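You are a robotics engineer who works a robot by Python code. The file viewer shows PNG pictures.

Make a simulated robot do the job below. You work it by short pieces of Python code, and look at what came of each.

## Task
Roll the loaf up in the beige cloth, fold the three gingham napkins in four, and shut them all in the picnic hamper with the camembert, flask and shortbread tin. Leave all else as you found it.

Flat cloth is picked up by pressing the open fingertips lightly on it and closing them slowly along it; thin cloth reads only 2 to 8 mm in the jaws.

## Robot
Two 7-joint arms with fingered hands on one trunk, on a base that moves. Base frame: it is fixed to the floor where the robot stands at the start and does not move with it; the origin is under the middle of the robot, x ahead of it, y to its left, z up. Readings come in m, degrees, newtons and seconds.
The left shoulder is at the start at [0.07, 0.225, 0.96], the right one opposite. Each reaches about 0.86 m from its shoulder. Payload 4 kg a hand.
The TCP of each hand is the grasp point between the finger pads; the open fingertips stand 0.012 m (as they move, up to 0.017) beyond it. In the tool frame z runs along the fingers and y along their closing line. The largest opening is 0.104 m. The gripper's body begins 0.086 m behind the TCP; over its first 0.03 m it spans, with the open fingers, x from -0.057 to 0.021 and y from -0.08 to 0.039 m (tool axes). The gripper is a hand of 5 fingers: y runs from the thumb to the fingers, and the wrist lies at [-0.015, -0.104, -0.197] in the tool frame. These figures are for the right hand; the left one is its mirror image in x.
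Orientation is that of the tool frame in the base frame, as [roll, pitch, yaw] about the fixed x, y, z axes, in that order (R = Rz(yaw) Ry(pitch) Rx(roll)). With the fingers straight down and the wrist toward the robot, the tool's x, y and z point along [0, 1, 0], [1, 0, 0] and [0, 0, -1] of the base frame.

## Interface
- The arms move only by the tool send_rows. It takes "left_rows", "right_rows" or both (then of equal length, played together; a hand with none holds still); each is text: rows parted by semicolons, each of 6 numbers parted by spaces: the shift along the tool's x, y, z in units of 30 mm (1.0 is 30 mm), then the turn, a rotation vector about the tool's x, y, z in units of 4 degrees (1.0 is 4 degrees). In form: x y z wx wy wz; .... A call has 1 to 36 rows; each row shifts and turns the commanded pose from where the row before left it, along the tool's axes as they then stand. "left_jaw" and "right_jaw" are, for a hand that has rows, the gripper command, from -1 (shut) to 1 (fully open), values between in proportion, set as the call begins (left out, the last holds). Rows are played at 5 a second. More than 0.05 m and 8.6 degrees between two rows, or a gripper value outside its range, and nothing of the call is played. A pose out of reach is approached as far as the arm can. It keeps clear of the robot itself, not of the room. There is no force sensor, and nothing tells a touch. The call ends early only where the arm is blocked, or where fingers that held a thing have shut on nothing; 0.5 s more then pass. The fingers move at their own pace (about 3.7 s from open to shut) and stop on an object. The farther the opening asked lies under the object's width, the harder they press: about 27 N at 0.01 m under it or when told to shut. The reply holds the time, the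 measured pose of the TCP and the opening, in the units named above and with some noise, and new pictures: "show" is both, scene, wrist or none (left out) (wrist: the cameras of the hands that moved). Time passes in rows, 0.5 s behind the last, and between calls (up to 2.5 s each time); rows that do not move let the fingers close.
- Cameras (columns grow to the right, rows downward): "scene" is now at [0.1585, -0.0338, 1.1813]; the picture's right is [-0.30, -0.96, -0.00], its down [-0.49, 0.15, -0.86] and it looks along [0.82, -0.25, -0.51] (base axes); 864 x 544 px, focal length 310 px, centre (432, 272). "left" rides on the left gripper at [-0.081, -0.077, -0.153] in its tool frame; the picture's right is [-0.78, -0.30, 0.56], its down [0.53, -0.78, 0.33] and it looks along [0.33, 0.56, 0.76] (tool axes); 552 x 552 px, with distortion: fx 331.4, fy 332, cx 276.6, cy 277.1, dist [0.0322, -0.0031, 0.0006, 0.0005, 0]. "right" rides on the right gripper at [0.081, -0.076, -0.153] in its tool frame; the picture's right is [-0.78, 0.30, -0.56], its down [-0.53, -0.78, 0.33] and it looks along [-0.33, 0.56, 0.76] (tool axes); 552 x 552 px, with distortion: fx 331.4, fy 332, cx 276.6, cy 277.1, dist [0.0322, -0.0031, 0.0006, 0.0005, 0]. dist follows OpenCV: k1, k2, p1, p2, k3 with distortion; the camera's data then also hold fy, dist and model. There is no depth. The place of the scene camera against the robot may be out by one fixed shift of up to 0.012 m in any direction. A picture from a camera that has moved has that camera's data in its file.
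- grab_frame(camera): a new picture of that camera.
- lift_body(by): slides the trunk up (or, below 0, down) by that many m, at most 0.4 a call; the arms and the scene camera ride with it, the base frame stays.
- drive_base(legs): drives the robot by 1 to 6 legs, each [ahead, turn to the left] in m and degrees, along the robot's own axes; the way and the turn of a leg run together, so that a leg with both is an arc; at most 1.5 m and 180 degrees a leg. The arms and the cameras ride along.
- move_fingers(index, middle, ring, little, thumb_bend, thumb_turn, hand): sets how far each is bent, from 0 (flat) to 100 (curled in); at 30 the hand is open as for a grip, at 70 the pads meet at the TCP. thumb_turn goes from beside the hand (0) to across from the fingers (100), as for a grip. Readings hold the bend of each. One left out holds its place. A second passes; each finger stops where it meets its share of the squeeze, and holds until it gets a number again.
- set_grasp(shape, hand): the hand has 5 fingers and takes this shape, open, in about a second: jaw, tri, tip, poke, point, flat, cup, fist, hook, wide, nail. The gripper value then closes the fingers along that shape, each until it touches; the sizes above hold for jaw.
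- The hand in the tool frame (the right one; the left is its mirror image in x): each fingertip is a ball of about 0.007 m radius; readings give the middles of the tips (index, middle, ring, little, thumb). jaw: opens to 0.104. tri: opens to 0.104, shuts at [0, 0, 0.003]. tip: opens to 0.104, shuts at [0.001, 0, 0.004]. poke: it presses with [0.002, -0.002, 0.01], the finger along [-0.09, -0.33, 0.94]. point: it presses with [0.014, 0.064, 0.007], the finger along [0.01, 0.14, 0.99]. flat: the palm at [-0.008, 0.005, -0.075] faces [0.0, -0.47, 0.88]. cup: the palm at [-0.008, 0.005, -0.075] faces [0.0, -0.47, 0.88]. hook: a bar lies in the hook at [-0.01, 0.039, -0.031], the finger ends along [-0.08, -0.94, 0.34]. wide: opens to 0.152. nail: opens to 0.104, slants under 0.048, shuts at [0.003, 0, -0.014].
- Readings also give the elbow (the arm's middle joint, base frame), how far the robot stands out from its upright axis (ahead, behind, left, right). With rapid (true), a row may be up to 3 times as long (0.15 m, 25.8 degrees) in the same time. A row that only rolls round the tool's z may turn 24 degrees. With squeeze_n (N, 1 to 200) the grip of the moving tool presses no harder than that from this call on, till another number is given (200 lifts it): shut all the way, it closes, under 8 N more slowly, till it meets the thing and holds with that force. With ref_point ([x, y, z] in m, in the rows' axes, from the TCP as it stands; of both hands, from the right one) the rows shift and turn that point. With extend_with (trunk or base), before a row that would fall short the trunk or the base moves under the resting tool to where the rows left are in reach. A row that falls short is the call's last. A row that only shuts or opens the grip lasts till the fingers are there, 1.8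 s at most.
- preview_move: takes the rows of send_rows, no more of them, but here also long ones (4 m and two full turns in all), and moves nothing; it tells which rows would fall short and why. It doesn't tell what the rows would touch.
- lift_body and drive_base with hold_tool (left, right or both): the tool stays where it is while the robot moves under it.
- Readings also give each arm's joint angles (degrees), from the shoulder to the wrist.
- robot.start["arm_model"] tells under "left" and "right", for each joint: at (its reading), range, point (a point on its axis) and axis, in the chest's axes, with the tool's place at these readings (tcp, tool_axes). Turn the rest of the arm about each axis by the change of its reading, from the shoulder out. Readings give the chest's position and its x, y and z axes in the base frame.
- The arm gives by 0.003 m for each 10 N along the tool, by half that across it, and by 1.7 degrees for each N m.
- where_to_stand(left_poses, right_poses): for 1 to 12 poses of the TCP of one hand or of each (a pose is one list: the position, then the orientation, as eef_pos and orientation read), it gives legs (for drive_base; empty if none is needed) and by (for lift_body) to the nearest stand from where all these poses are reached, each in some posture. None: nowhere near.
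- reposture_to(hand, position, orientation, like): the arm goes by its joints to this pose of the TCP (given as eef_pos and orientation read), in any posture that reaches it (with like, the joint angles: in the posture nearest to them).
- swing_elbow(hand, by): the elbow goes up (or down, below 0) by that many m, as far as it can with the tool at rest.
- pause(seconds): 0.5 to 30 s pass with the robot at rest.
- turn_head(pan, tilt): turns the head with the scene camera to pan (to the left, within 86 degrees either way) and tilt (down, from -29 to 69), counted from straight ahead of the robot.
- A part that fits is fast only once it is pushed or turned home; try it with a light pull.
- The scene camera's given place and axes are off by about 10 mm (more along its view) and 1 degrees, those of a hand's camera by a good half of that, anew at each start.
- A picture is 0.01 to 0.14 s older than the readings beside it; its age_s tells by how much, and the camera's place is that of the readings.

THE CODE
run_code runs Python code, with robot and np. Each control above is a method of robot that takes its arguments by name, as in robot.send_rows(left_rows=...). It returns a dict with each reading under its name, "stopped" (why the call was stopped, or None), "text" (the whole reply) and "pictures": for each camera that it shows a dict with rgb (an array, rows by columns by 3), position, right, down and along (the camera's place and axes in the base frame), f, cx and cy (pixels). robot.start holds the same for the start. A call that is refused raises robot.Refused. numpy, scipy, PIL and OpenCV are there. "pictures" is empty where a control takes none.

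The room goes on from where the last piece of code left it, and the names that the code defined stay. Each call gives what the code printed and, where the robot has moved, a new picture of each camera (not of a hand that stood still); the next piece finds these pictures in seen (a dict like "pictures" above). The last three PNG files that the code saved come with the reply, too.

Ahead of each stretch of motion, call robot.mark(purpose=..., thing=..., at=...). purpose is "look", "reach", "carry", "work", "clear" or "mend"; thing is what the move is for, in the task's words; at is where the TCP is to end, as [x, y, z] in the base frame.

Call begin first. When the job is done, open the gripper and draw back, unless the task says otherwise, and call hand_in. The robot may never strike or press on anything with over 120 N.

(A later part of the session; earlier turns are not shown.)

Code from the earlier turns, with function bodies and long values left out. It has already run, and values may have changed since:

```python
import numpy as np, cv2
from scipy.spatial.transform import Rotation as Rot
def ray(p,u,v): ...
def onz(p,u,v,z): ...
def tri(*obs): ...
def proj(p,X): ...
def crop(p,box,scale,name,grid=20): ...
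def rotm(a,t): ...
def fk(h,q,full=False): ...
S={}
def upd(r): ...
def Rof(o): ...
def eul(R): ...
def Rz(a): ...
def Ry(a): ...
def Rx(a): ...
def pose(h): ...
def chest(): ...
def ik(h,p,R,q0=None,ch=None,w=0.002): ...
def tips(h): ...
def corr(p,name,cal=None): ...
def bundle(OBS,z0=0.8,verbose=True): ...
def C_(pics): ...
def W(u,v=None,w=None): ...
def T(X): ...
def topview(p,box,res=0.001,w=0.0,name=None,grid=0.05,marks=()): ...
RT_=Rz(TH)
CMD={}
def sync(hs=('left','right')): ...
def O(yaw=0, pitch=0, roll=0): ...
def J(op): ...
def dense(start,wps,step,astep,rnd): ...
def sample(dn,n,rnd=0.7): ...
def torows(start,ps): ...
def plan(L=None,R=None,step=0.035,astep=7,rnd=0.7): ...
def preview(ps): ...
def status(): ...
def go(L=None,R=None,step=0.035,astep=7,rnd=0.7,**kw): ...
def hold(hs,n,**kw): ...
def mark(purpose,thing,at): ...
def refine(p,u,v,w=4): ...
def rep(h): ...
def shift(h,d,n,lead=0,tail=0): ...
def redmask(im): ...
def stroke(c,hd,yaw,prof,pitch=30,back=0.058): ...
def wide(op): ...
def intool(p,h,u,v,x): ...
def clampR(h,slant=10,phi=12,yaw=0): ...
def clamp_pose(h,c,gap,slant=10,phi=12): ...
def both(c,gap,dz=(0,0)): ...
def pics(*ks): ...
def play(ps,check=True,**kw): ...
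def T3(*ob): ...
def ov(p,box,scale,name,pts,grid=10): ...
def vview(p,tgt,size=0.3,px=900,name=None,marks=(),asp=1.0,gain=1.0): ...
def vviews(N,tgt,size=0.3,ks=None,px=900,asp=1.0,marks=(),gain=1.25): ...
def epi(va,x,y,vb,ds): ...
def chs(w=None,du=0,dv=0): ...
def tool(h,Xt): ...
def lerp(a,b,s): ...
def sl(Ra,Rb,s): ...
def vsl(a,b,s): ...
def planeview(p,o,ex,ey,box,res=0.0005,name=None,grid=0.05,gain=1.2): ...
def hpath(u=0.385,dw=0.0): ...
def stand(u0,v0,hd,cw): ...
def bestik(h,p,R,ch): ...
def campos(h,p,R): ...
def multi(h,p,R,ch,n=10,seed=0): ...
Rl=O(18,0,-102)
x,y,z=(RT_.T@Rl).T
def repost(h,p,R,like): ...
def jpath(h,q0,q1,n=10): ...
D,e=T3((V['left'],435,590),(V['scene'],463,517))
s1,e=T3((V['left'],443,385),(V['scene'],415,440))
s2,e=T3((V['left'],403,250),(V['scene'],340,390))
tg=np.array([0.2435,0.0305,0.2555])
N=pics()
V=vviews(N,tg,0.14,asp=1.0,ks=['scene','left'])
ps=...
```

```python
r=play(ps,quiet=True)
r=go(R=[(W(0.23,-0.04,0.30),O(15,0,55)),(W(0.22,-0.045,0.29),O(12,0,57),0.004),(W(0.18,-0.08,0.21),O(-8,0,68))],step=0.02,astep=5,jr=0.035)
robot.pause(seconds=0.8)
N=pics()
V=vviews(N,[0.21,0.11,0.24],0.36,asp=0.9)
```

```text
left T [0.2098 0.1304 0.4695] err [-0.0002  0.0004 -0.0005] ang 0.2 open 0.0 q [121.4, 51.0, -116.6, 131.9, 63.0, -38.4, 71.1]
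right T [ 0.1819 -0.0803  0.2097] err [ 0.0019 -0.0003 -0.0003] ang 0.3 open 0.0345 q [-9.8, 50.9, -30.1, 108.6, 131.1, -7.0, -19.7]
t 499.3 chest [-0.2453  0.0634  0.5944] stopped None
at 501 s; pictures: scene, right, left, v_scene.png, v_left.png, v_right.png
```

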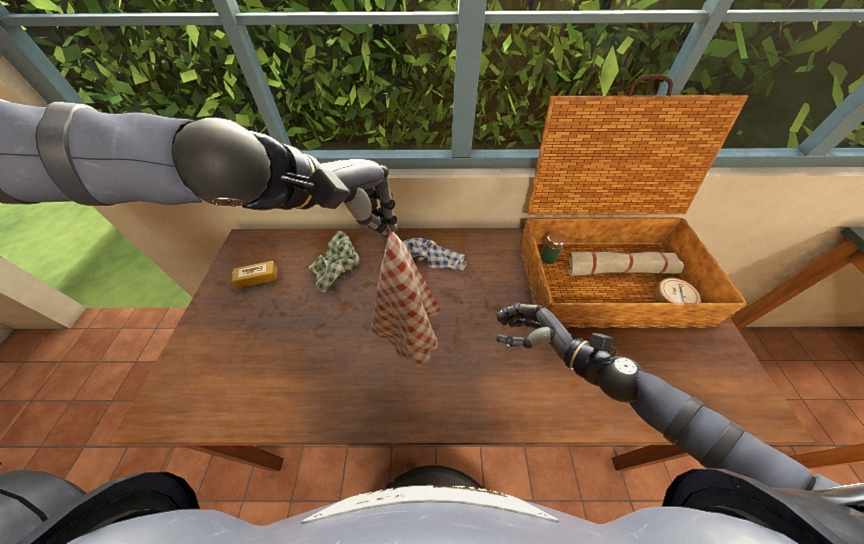

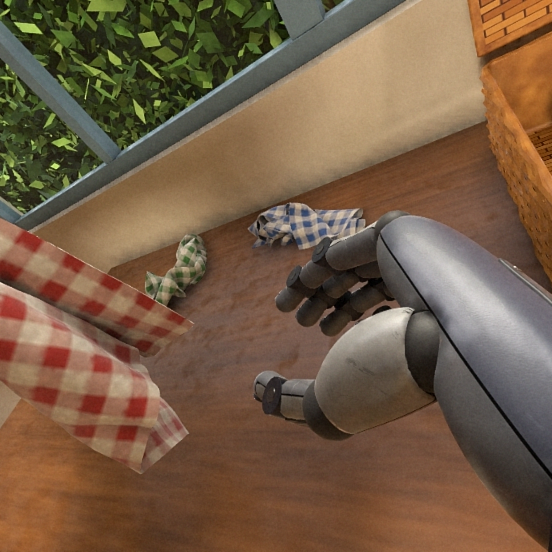

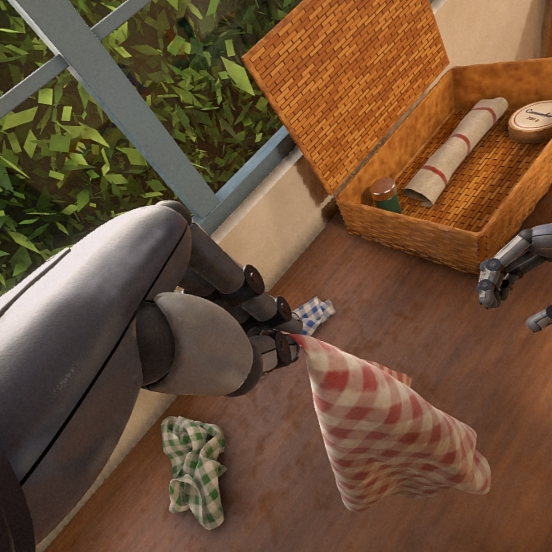

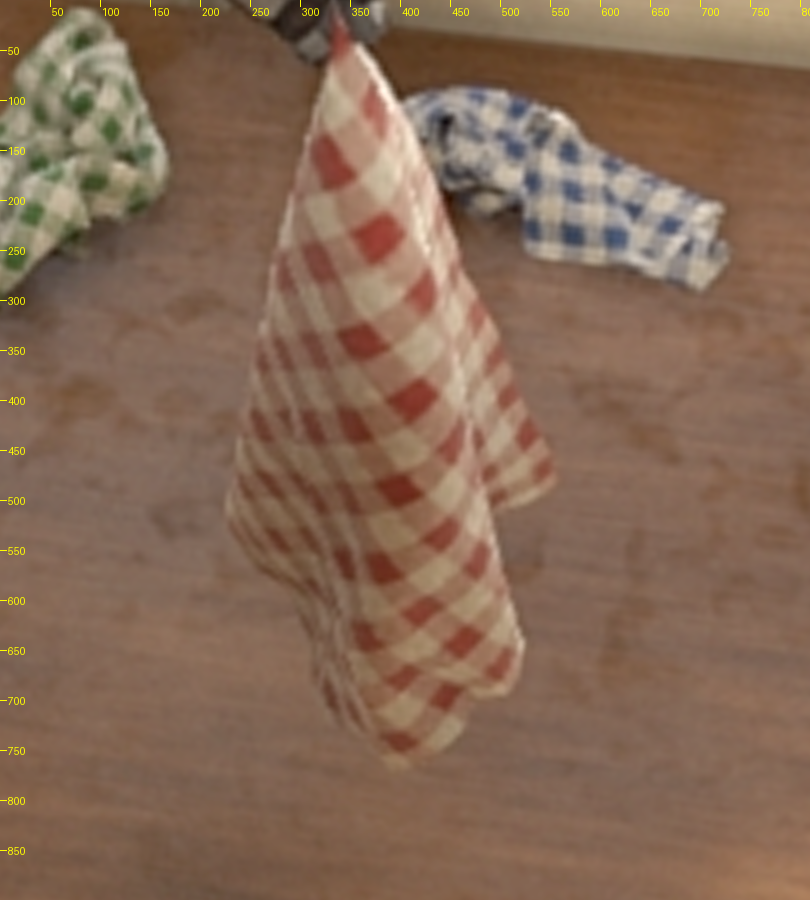

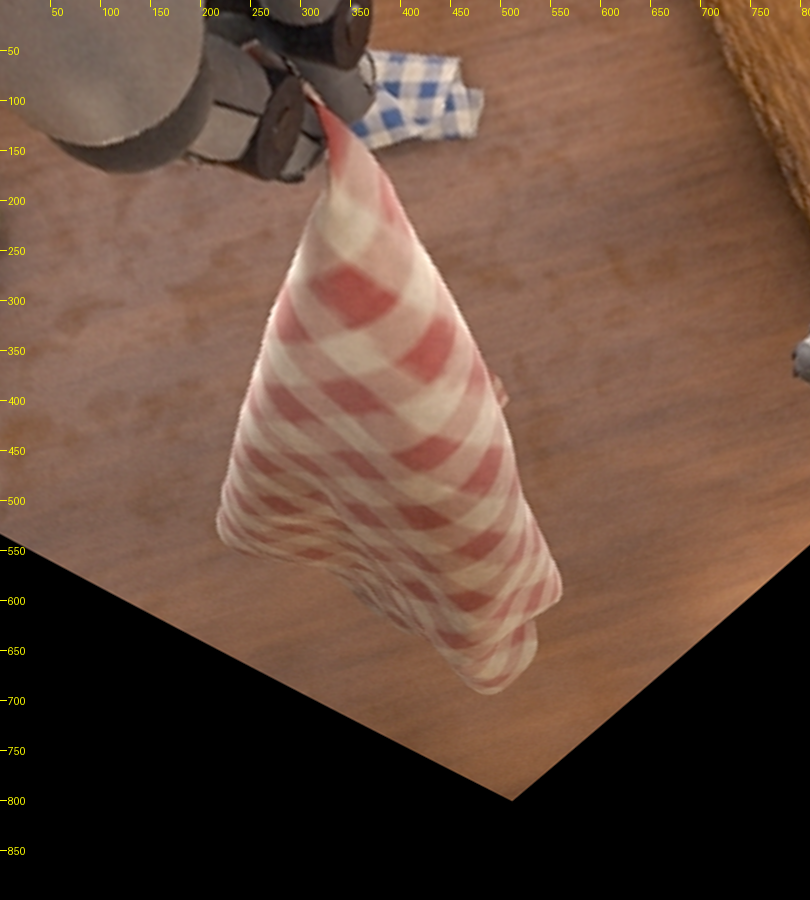

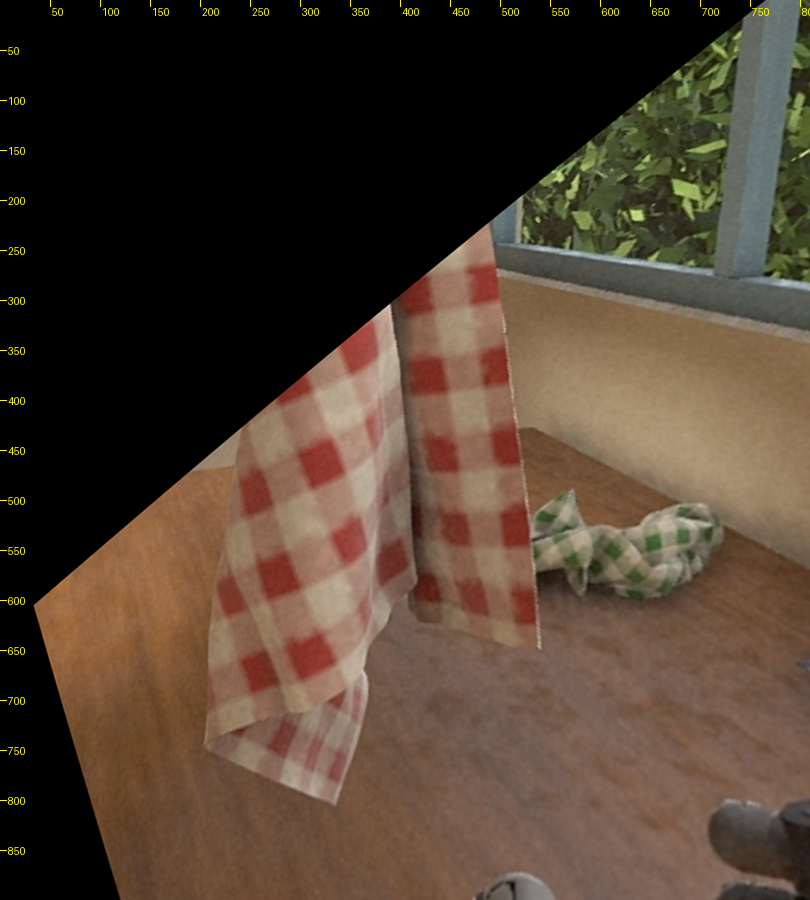

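```python
A,e=T3((V['right'],540,648),(V['scene'],556,480));print(A,e)
print(T3((V['right'],523,603),(V['scene'],543,468)),T3((V['right'],473,598),(V['scene'],510,485)))
print(T3((V['right'],515,527),(V['scene'],528,435)),T3((V['right'],506,447),(V['scene'],508,395)))
V2=vviews(N,[0.21,0.13,0.45],0.09,asp=1.0,ks=['left','scene'])
```

```text
[0.2397 0.0478 0.179 ] [0.0017, 0.0017]
(array([0.2353, 0.0543, 0.1953]), [0.0015, 0.0015]) (array([0.2232, 0.0675, 0.1944]), [0.0034, 0.0034])
(array([0.2345, 0.0622, 0.2223]), [0.0008, 0.0008]) (array([0.2348, 0.072 , 0.25  ]), [0.0006, 0.0006])
at 501 s; pictures: v_left.png, v_scene.png
```

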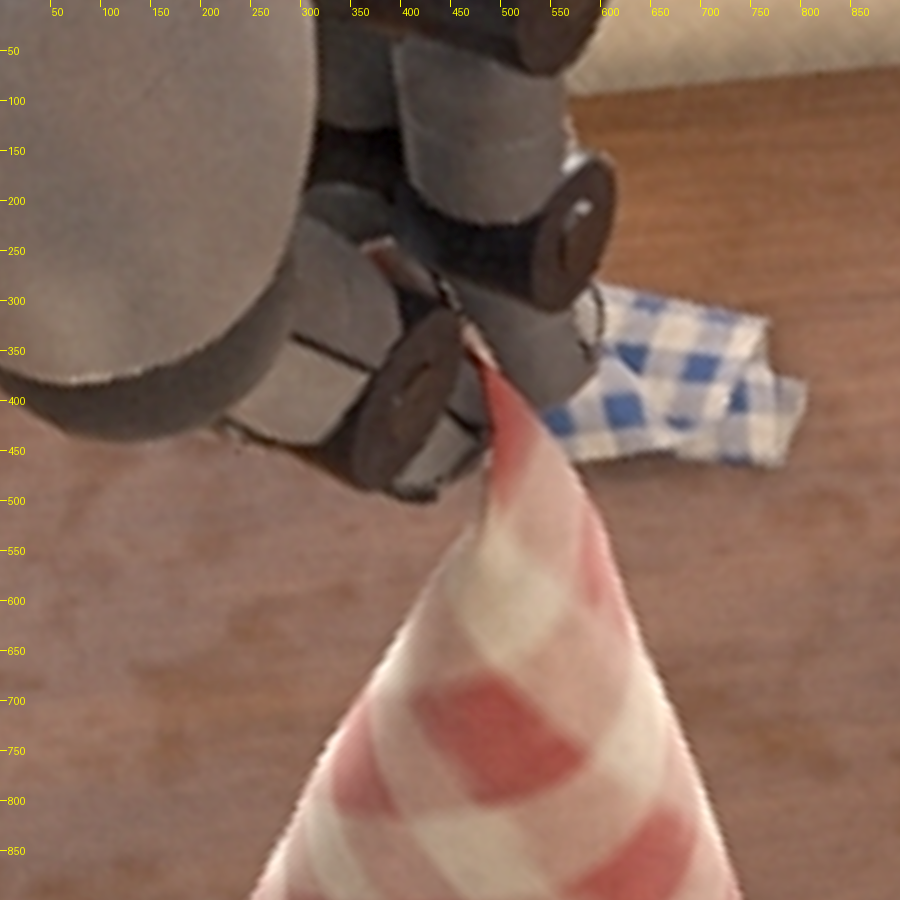

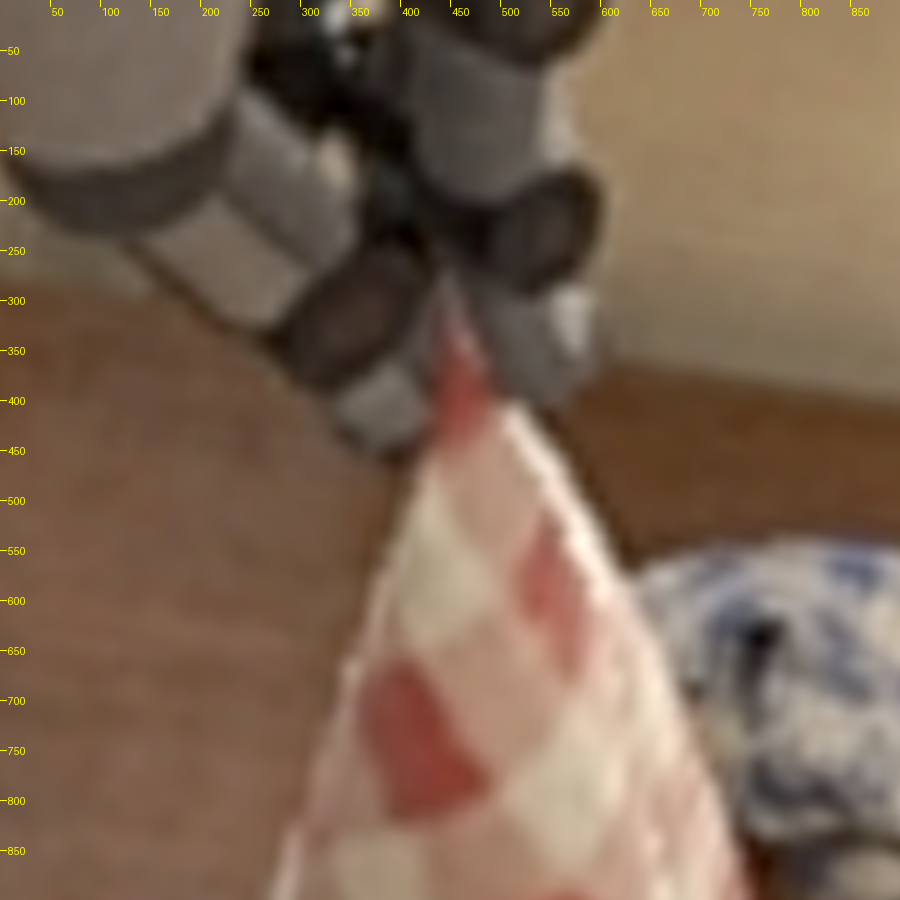

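```python
Rr=O(28,0,74);x,y,z=(RT_.T@Rr).T
tg=np.array([0.2325,0.0625,0.197])-0.003*z
mark('mend','red napkin: second corner',W(tg))
r=go(R=[(W(tg-0.055*z),Rr),(W(tg),Rr,0.012)],step=0.025,astep=6)
N=pics()
V=vviews(N,tg,0.14,asp=1.0,ks=['scene','right'])
```

```text
left T [0.2097 0.1304 0.4696] err [-0.0003  0.0004 -0.0004] ang 0.2 open 0.0 q [121.5, 51.0, -116.6, 131.9, 63.1, -38.4, 71.0]
right T [0.2358 0.0599 0.1979] err [ 0.0019 -0.      0.0001] ang 0.4 open 0.0345 q [27.7, 28.3, -50.5, 71.9, 127.8, -46.7, -20.0]
t 504.2 chest [-0.2454  0.0634  0.5941] stopped None
at 505 s; pictures: scene, right, v_scene.png, v_right.png
```

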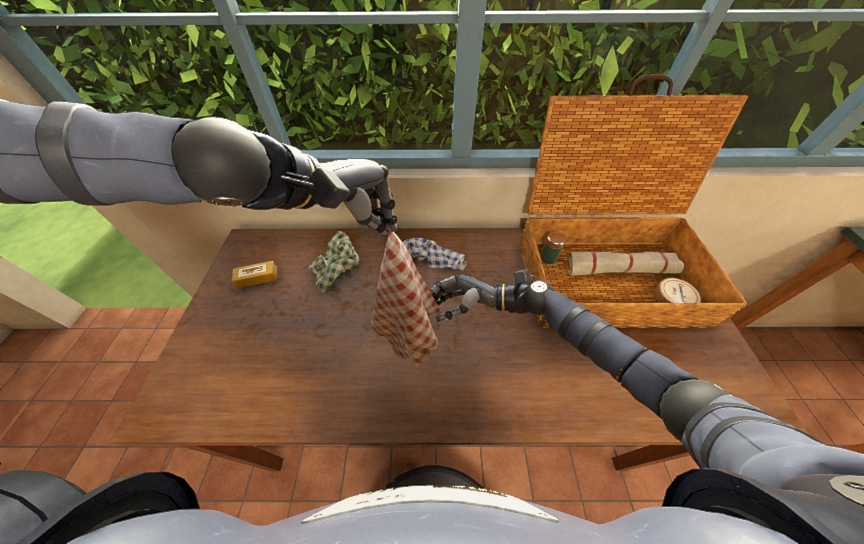

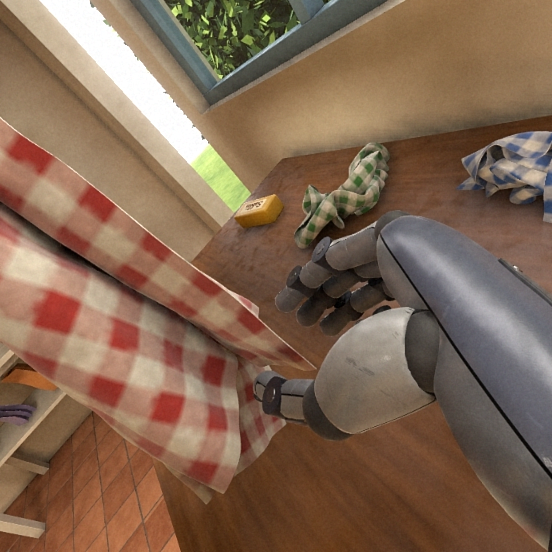

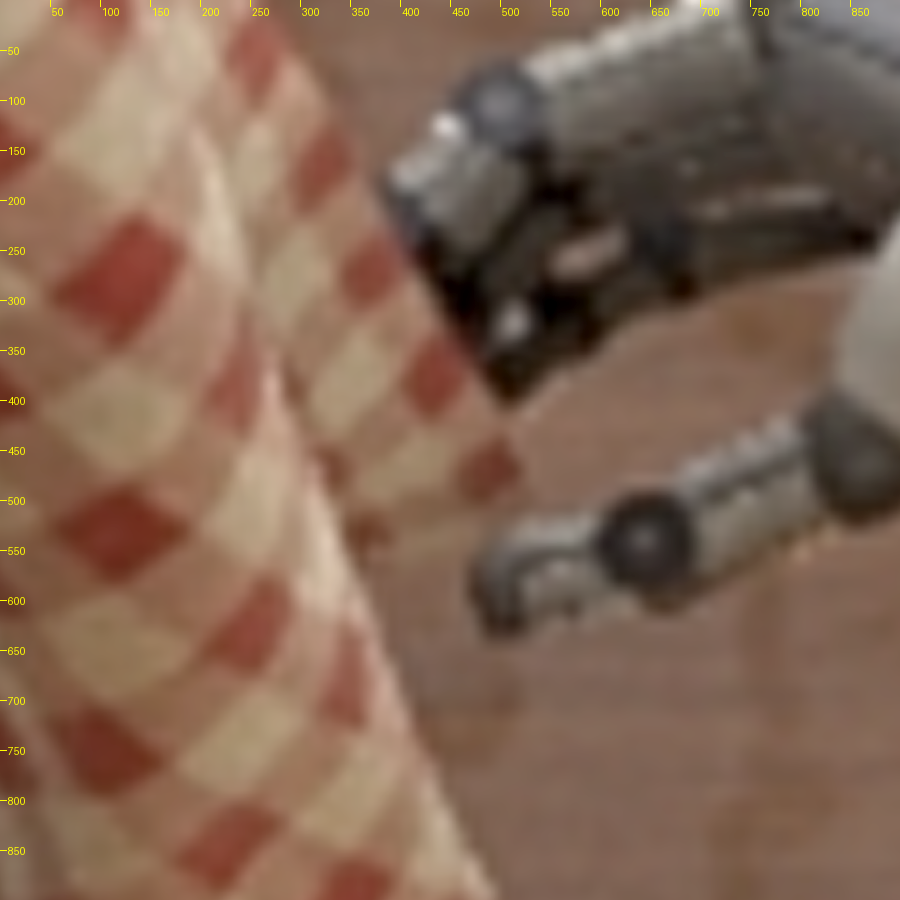

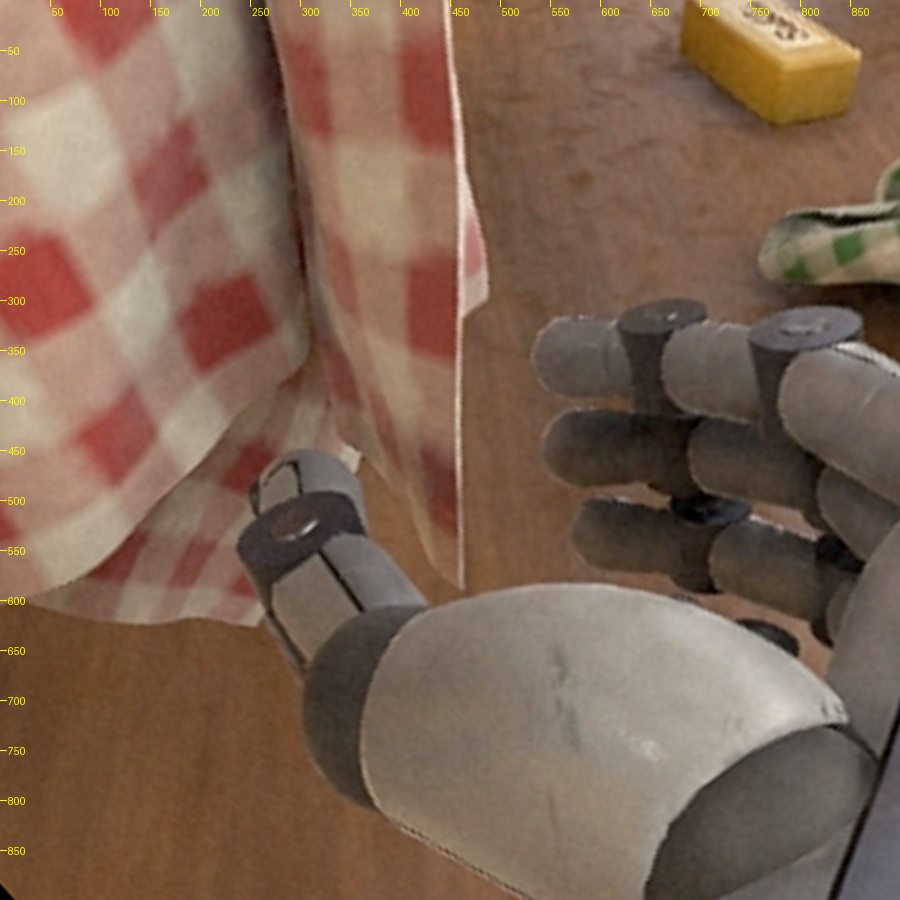

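```python
X,e=T3((V['right'],440,500),(V['scene'],490,472));print(X,e,tool('right',X))
X,e=T3((V['right'],432,305),(V['scene'],433,380));print(X,e,tool('right',X))
```

```text
[0.2321 0.0536 0.1935] [0.0003, 0.0003] [-0.0053 -0.0063 -0.0025]
[0.2312 0.0626 0.2229] [0.0003, 0.0003] [ 0.0253 -0.0026 -0.0026]
at 505 s; pictures: none, as the robot has not moved
```

```python
r=play({'right':shift('right',0.004*z-0.005*y-0.002*x,2,tail=5)},jr=0.0,sq=12)
print(np.linalg.norm(pose('left')[0]-pose('right')[0]))
def lay_poses(c_u,v,w,hd,sep,tilt,far='left',mis=45):
    # edge heading hd; tilt>0: fingers point toward +v
    e=np.array([np.cos(np.radians(hd)),np.sin(np.radians(hd)),0]);nrm=np.array([-e[1],e[0],0])
    c=np.array([c_u,0,w])+nrm*v
    Tl=Rot.from_rotvec(RT_@e*np.radians(tilt)).as_matrix()
    if far=='left':
        return (W(c+e*sep/2),Tl@O(hd-90,0,10)),(W(c-e*sep/2),Tl@O(hd-90+mis,0,0))
    else:
        return (W(c-e*sep/2),Tl@O(hd+90-mis,0,0)),(W(c+e*sep/2),Tl@O(hd+90,0,-10))
for far,hd in(('left',12),('right',-12)):
  for mis in(50,65):
    print(far,mis)
    qL=S['left_joint angles'];qR=S['right_joint angles']
    sgn=1 if far=='left' else -1;v0=-0.02 if far=='left' else 0.14
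    for v,w,tl,cw in[(0,0.42,0,0.594),(0,0.33,0,0.5),(0.26,0.125,8,0.5),(0.05,0.022,24,0.5)]:
        a,b=lay_poses(0.22,v0+sgn*v,w,hd,0.28,sgn*tl,far,mis)
        A_=ik('left',*a,qL,chs(cw));B_=ik('right',*b,qR,chs(cw));qL=A_[0];qR=B_[0]
        print('  ',T(a[0]).round(2),A_[0].round(0),A_[1:3],T(b[0]).round(2),B_[0].round(0),B_[1:3])
```

```text
left T [0.2096 0.1304 0.4696] err [-0.0004  0.0004 -0.0004] ang 0.2 open 0.0 q [121.5, 51.0, -116.6, 131.9, 63.3, -38.4, 70.9]
right T [0.2299 0.0601 0.1955] err [ 0.002  -0.0004  0.0007] ang 0.4 open 0.0 q [27.5, 29.2, -51.9, 73.0, 129.2, -45.6, -20.8]
t 507.6 chest [-0.2455  0.0634  0.5937] stopped None
0.28370170954719326
left 50
   [0.36 0.01 0.42] [ 95.  16. -94.  76. 100. -51. -24.] (0.0, 0.0) [ 0.09 -0.05  0.42] [ 103.   25.  -94.  142.   81. -113.  143.] (0.0116, 3.7)
   [0.36 0.01 0.33] [ 95.  16. -94.  76. 100. -51. -24.] (0.0, 0.0) [ 0.09 -0.05  0.33] [ 104.   25.  -93.  142.   81. -113.  143.] (0.0114, 3.6)
   [0.31 0.26 0.12] [  79.   48. -103.   90.   96.  -40.  -46.] (0.0, 0.0) [0.03 0.21 0.12] [  76.  -21. -115.  103.   55. -102.  160.] (0.0, 0.0)
   [0.35 0.06 0.02] [  71.   -1. -110.   44.   89.  -48.  -34.] (0.0, 0.0) [0.08 0.   0.02] [  75.   21. -140.  123.   15.  -72.  169.] (0.0, 0.0)
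left 65
   [0.36 0.01 0.42] [ 95.  16. -94.  76. 100. -51. -24.] (0.0, 0.0) [ 0.09 -0.05  0.42] [  96.   29.  -86.  142.   74. -113.  122.] (0.0215, 6.8)
   [0.36 0.01 0.33] [ 95.  16. -94.  76. 100. -51. -24.] (0.0, 0.0) [ 0.09 -0.05  0.33] [  97.   29.  -86.  142.   75. -113.  122.] (0.0212, 6.8)
   [0.31 0.26 0.12] [  79.   48. -103.   90.   96.  -40.  -46.] (0.0, 0.0) [0.03 0.21 0.12] [  70.  -15. -113.  109.   40. -104.  145.] (0.0, 0.0)
   [0.35 0.06 0.02] [  71.   -1. -110.   44.   89.  -48.  -34.] (0.0, 0.0) [0.08 0.   0.02] [  70.   29. -137.  123.    1.  -68.  154.] (0.0, 0.0)
right 50
   [0.11 0.17 0.42] [ 133.   17. -120.  142.   84.  -80.  145.] (0.0, 0.0) [0.39 0.11 0.42] [ 82.  14. -72.  70.  85. -65. -29.] (0.0, 0.0)
   [0.11 0.17 0.33] [ 134.   18. -119.  142.   84.  -80.  145.] (0.0, 0.0) [0.39 0.11 0.33] [ 82.  14. -72.  70.  85. -65. -29.] (0.0, 0.0)
   [ 0.06 -0.09  0.12] [  78.  -21. -115.   99.   56.  -99.  156.] (0.0, 0.0) [ 0.33 -0.15  0.12] [ 62.  46. -76.  84.  87. -54. -51.] (0.0, 0.0)
   [0.1  0.12 0.02] [  75.   21. -136.  119.   19.  -69.  164.] (0.0, 0.0) [0.38 0.06 0.02] [ 64.  -2. -88.  35.  74. -55. -44.] (0.0, 0.0)
right 65
   [0.11 0.17 0.42] [ 100.   31.  -92.  142.   69. -106.  121.] (0.0088, 2.8) [0.39 0.11 0.42] [ 82.  14. -72.  70.  85. -65. -29.] (0.0, 0.0)
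   [0.11 0.17 0.33] [  96.   31.  -87.  142.   68. -111.  119.] (0.0086, 2.7) [0.39 0.11 0.33] [ 82.  14. -72.  70.  85. -65. -29.] (0.0, 0.0)
   [ 0.06 -0.09  0.12] [  69.  -14. -111.  105.   39. -102.  139.] (0.0, 0.0) [ 0.33 -0.15  0.12] [ 62.  46. -76.  84.  87. -54. -51.] (0.0, 0.0)
   [0.1  0.12 0.02] [  67.   31. -129.  119.    5.  -65.  146.] (0.0, 0.0) [0.38 0.06 0.02] [ 64.  -2. -88.  35.  74. -55. -44.] (0.0, 0.0)
at 508 s; pictures: scene, right
```

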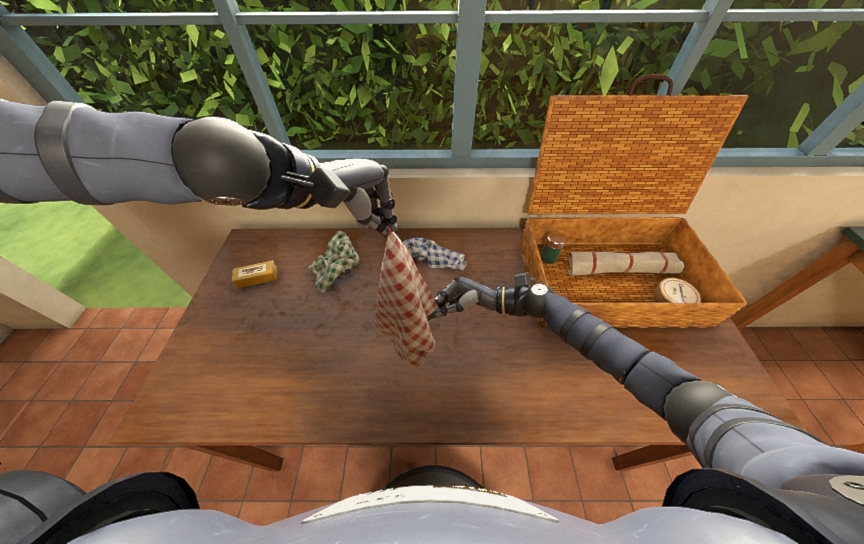

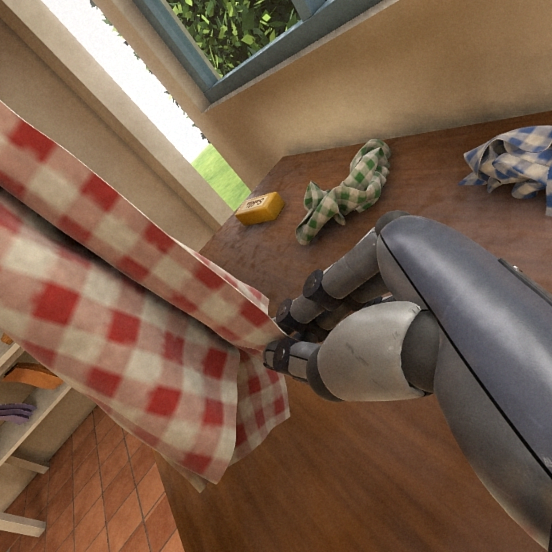

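```python
def lay_poses(c_u,c_v,s,w,hd,sep,tilt,far='left',mis=60,fr=15,npitch=0):
    e=np.array([np.cos(np.radians(hd)),np.sin(np.radians(hd)),0]);nrm=np.array([-e[1],e[0],0])
    c=np.array([c_u,c_v,w])+nrm*s
    Tl=Rot.from_rotvec(RT_@e*np.radians(tilt)).as_matrix()
    if far=='left':
        return (W(c+e*sep/2),Tl@O(hd-90,0,fr)),(W(c-e*sep/2),Tl@O(hd-90+mis,npitch,0))
    else:
        return (W(c-e*sep/2),Tl@O(hd+90-mis,npitch,0)),(W(c+e*sep/2),Tl@O(hd+90,0,-fr))
for hd,mis,cu,cv in[(12,60,0.27,0.0),(18,55,0.28,0.0),(18,55,0.28,-0.05)]:
    print(hd,mis)
    qL=S['left_joint angles'];qR=S['right_joint angles']
    for s,w,tl,cw in[(0,0.42,0,0.594),(0,0.32,0,0.49),(0.09,0.26,0,0.49),(0.25,0.125,8,0.49),(0.05,0.022,24,0.49)]:
        a,b=lay_poses(cu,cv,s,w,hd,0.288,tl,'left',mis)
        A_=ik('left',*a,qL,chs(cw));B_=ik('right',*b,qR,chs(cw));qL=A_[0];qR=B_[0]
        print('  ',T(a[0]).round(2),A_[0].round(0),A_[1:3],T(b[0]).round(2),B_[0].round(0),B_[1:3])
```

```text
12 60
   [0.41 0.03 0.42] [ 94.  15. -92.  67. 100. -51. -33.] (0.0, 0.0) [ 0.13 -0.03  0.42] [  94.   30.  -87.  141.   65. -113.  123.] (0.0, 0.0)
   [0.41 0.03 0.32] [ 94.  15. -92.  67. 100. -51. -33.] (0.0, 0.0) [ 0.13 -0.03  0.32] [  94.   30.  -87.  141.   66. -113.  123.] (0.0, 0.0)
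   [0.39 0.12 0.26] [ 89.  29. -94.  79.  98. -46. -37.] (0.0, 0.0) [0.11 0.06 0.26] [  90.   10.  -97.  132.   60. -113.  136.] (0.0, 0.0)
   [0.36 0.27 0.12] [ 78.  44. -99.  81.  97. -41. -54.] (0.0, 0.0) [0.08 0.21 0.12] [  73.  -14. -110.  103.   45. -101.  143.] (0.0, 0.0)
   [0.4  0.08 0.02] [  70.   -4. -106.   32.   90.  -47.  -47.] (0.0, 0.0) [0.12 0.02 0.02] [  70.   28. -128.  119.   12.  -67.  148.] (0.0, 0.0)
18 55
   [0.42 0.04 0.42] [ 96.  16. -96.  69.  97. -48. -25.] (0.0, 0.0) [ 0.14 -0.04  0.42] [  90.   34.  -84.  141.   62. -113.  116.] (0.0, 0.0)
   [0.42 0.04 0.32] [ 96.  16. -96.  69.  98. -49. -25.] (0.0, 0.0) [ 0.14 -0.04  0.32] [  90.   34.  -84.  141.   62. -113.  116.] (0.0, 0.0)
   [0.39 0.13 0.26] [ 91.  31. -98.  83.  94. -43. -27.] (0.0, 0.0) [0.12 0.04 0.26] [  88.   14.  -96.  134.   58. -113.  133.] (0.0, 0.0)
   [0.34 0.28 0.12] [  81.   48. -105.   88.   91.  -36.  -40.] (0.0, 0.0) [0.07 0.19 0.12] [  71.  -11. -110.  108.   42. -103.  142.] (0.0, 0.0)
   [0.4  0.09 0.02] [  71.   -3. -108.   34.   89.  -46.  -39.] (0.0, 0.0) [0.13 0.   0.02] [  69.   33. -124.  118.   15.  -62.  141.] (0.0, 0.0)
18 55
   [ 0.42 -0.01  0.42] [ 95.   9. -96.  63.  96. -49. -23.] (0.0, 0.0) [ 0.14 -0.09  0.42] [  84.   45.  -76.  142.   61. -113.  105.] (0.008, 2.5)
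   [ 0.42 -0.01  0.32] [ 96.   9. -95.  63.  96. -49. -23.] (0.0, 0.0) [ 0.14 -0.09  0.32] [  84.   45.  -76.  142.   62. -113.  105.] (0.0078, 2.4)
   [0.39 0.08 0.26] [ 92.  24. -99.  80.  91. -42. -21.] (0.0, 0.0) [ 0.12 -0.01  0.26] [  87.   24.  -96.  141.   55. -113.  129.] (0.0, 0.0)
   [0.34 0.23 0.12] [  83.   42. -108.   89.   85.  -36.  -29.] (0.0, 0.0) [0.07 0.14 0.12] [  68.   -2. -109.  118.   37. -107.  141.] (0.0, 0.0)
   [0.4  0.04 0.02] [  66.  -18. -103.   11.   91.  -49.  -50.] (0.0, 0.0) [ 0.13 -0.05  0.02] [  67.   44. -123.  120.   12.  -58.  135.] (0.0, 0.0)
at 508 s; pictures: none, as the robot has not moved
```

```python
def spread(hi,pl1,Rl1,pr1,Rr1,n=22,slack=0.05):
    pl0=CMD['left'][0];pr0=CMD['right'][0];L=[];R_=[]
    for i in range(1,n+1):
        t=i/n;s=t*t*(3-2*t)*0.6+0.4*t
        d=vsl(pr0-pl0,pr1-pl1,s)*(1-slack*np.sin(np.pi*s))
        if hi=='left': pl=lerp(pl0,pl1,s);pr=pl+d
        else: pr=lerp(pr0,pr1,s);pl=pr-d
        L.append((pl,sl(CMD['left'][1],Rl1,s)));R_.append((pr,sl(CMD['right'][1],Rr1,s)))
    return {'left':L,'right':R_}
hd=14;cu,cv=0.275,0.01
a,b=lay_poses(cu,cv,0,0.42,hd,0.286,0,'left',80)
ps=spread('left',a[0],a[1],b[0],O(5,8,15))
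print(preview(ps).split('\n')[0])
mark('work','red napkin: spread it between the hands',b[0])
r=play(ps)
```

```text
right hand would fall short: row 16, 17, 18, 19, 20, 21, 22 (row 16: joint 4 at its end (1 is at the shoulder); short by 0.018 m and 4.0 degrees; the last pose is in reach with the trunk moved by -0.15 m; with extend_with the robot looks for a place from which the rows are in reach)
Traceback (most recent call last):
  File "code169", line 15, in <module>
    r=play(ps)
  File "code98", line 8, in play
    if not t.startswith('every row is in reach'): raise RuntimeError('preview: '+t[:600])
                                                  ^^^^^^^^^^^^^^^^^^^^^^^^^^^^^^^^^^^^^^^
RuntimeError: preview: right hand would fall short: row 16, 17, 18, 19, 20, 21, 22 (row 16: joint 4 at its end (1 is at the shoulder); short by 0.018 m and 4.0 degrees; the last pose is in reach with the trunk moved by -0.15 m; with extend_with the robot looks for a place from which the rows are in reach)
left fingertips at the last pose, as now bent (base frame): [[0.977, -1.012, 1.214], [0.992, -1.005, 1.218], [1.005, -0.999, 1.226], [1.017, -0.998, 1.242], [0.981, -1.001, 1.217]]
right fingertips at the last pose, as now bent (base frame): [[0.715, -1.096, 1.218], [0.715, -1.112, 1.213], [0.717, -1.13, 1.213], [0
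at 511 s; pictures: scene
```

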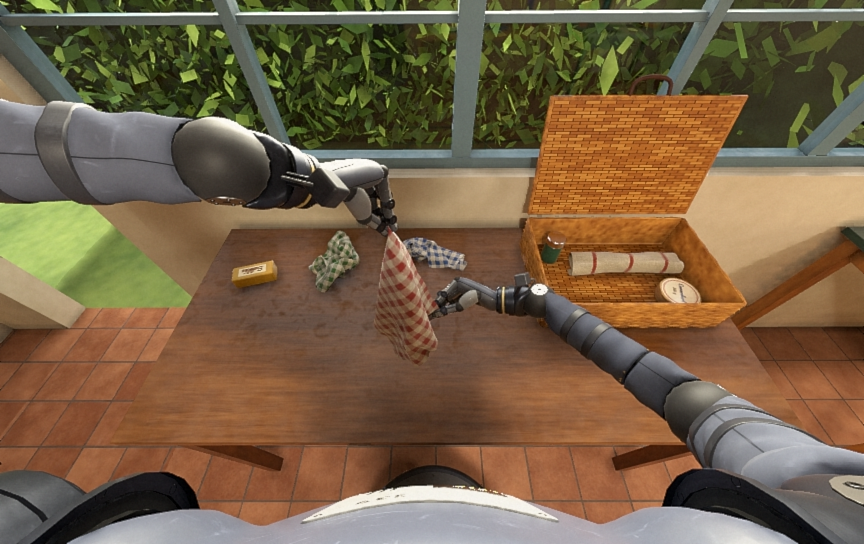

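```python
hd=15
for cu,cv,Rr1 in[(0.30,0.03,O(0,-3,8)),(0.31,0.04,O(0,-5,5))]:
    a,b=lay_poses(cu,cv,0,0.42,hd,0.286,0,'left',80)
    ps=spread('left',a[0],a[1],b[0],Rr1)
    t=preview(ps).split('\n')[0];print(t[:200])
    if t.startswith('every'): break
r=play(ps)
```

```text
every row is in reach
left T [0.4349 0.0645 0.4194] err [-0.0032 -0.0025 -0.0006] ang 0.6 open 0.0 q [99.3, 15.6, -103.9, 62.5, 114.0, -46.0, -40.3]
right T [ 0.1636 -0.0073  0.421 ] err [ 0.0017 -0.0003  0.001 ] ang 0.6 open 0.0 q [71.9, 36.5, -65.7, 137.9, 53.3, -104.6, 90.9]
t 516.6 chest [-0.2455  0.0633  0.5934] stopped None
at 517 s; pictures: scene, right, left
```

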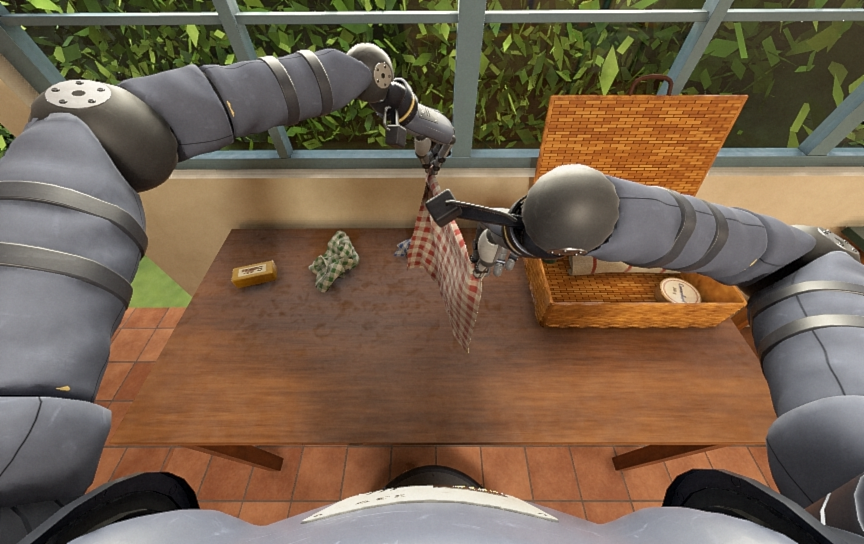

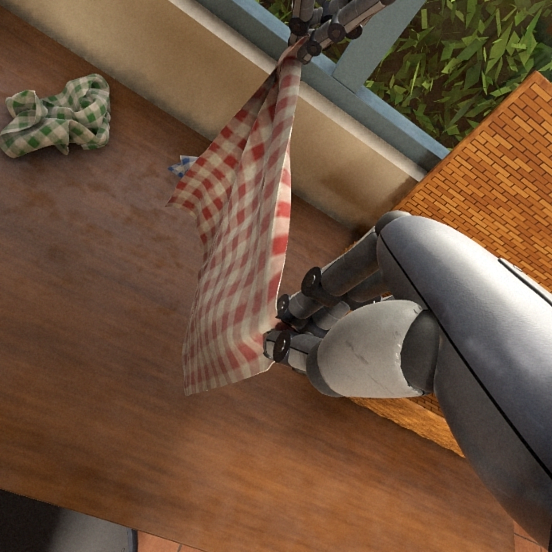

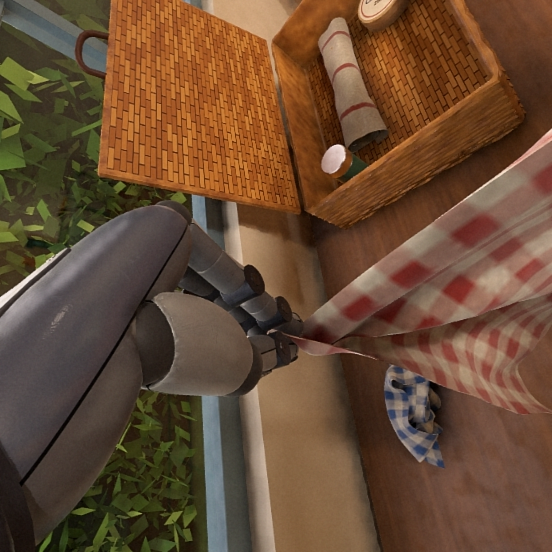

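```python
N=pics()
V=vviews(N,[0.40,0.06,0.36],0.22,asp=1.0,ks=['scene','left','right'])
print('far free corner',T3((N['right'],166,207),(N['scene'],408,268)),'near free corner',T3((N['right'],186,395),(N['scene'],469,353)))
```

```text
far free corner (array([0.3563, 0.1246, 0.1858]), [0.0009, 0.0009]) near free corner (array([ 0.163 , -0.0185,  0.1152]), [0.0008, 0.0008])
at 518 s; pictures: v_scene.png, v_left.png, v_right.png
```

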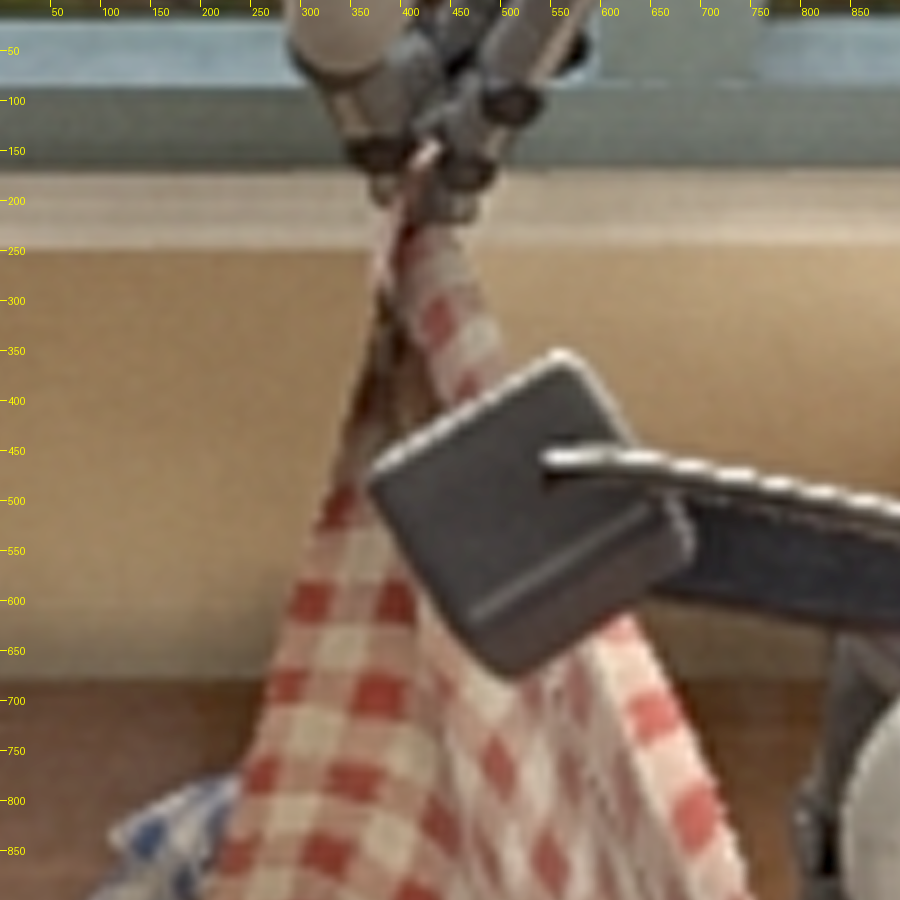

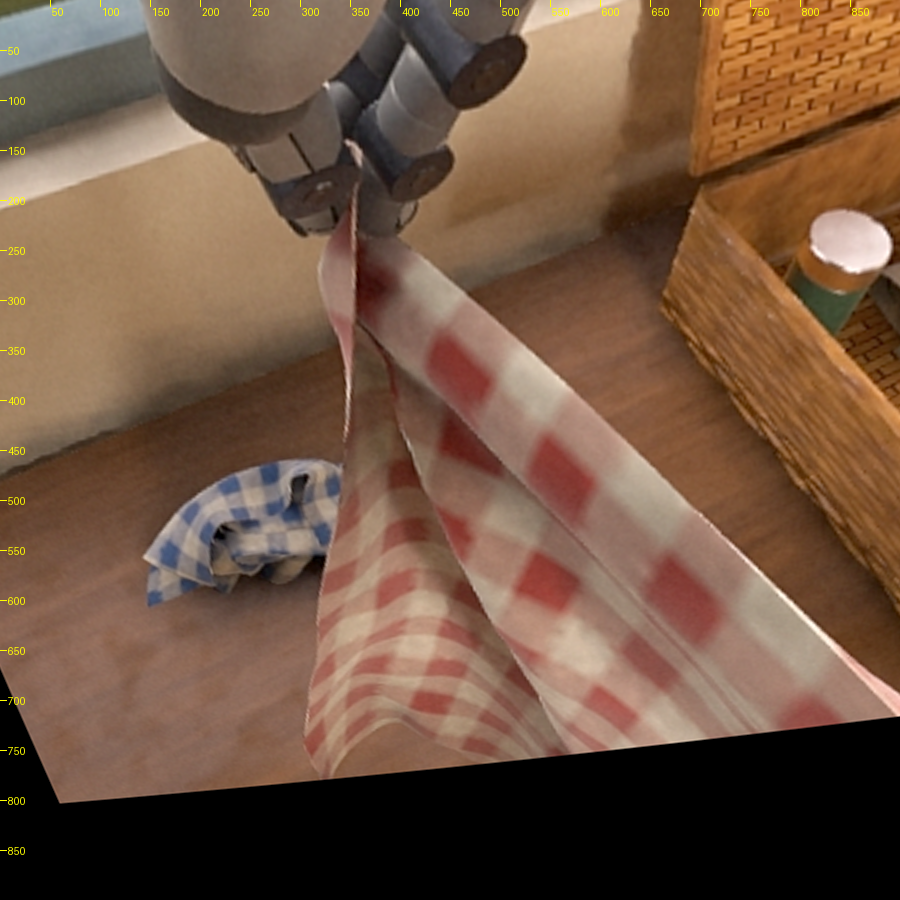

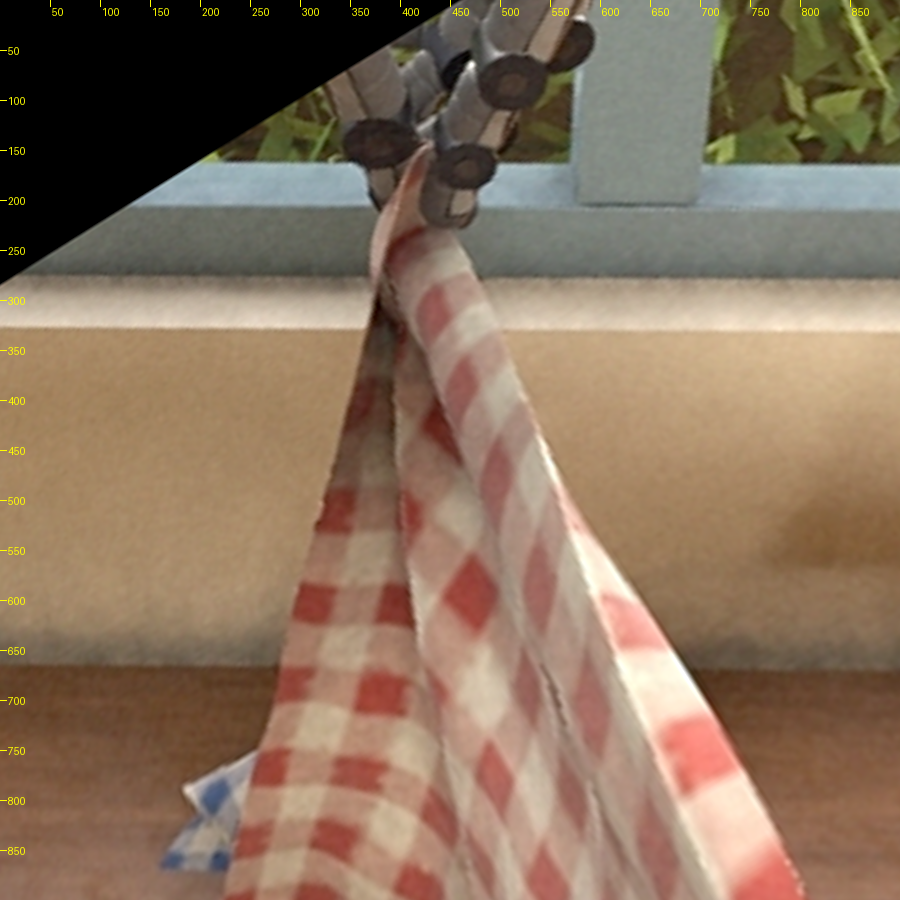

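```python
pl0,pr0=T(CMD['left'][0]),T(CMD['right'][0]);c0=(pl0+pr0)/2;c1=np.array([0.255,-0.01,0.42])
n=26;L=[];R_=[]
for i in range(1,n+1):
    t=i/n;s=t*t*(3-2*t)*0.6+0.4*t
    h=np.radians(195+165*s);e=np.array([np.cos(h),np.sin(h),0]);c=lerp(c0,c1,s)+[0.02*np.sin(np.pi*s),0,0];sep=0.284-0.012*np.sin(np.pi*s)**0.5
    L.append((W(c-e*sep/2),O(-75-15*s,0,15+25*s)));R_.append((W(c+e*sep/2),sl(CMD['right'][1],O(90,0,-12),s**1.5)))
ps={'left':L,'right':R_}
print(preview(ps).split('\n')[0][:300])
r=play(ps)
N=pics()
V=vviews(N,[0.2,-0.01,0.30],0.4,asp=1.0)
```

```text
every row is in reach
left T [ 0.1134 -0.0098  0.4198] err [ 0.0004  0.0002 -0.0002] ang 0.5 open 0.0 q [103.7, 15.4, -103.1, 139.1, 36.3, -66.0, 38.5]
right T [ 0.3972 -0.0102  0.4214] err [ 0.0002 -0.0002  0.0014] ang 0.4 open 0.0 q [76.6, 25.9, -60.9, 70.5, 92.0, -75.0, -54.7]
t 523.6 chest [-0.2454  0.0634  0.5936] stopped None
at 524 s; pictures: scene, right, left, v_scene.png, v_left.png, v_right.png
```

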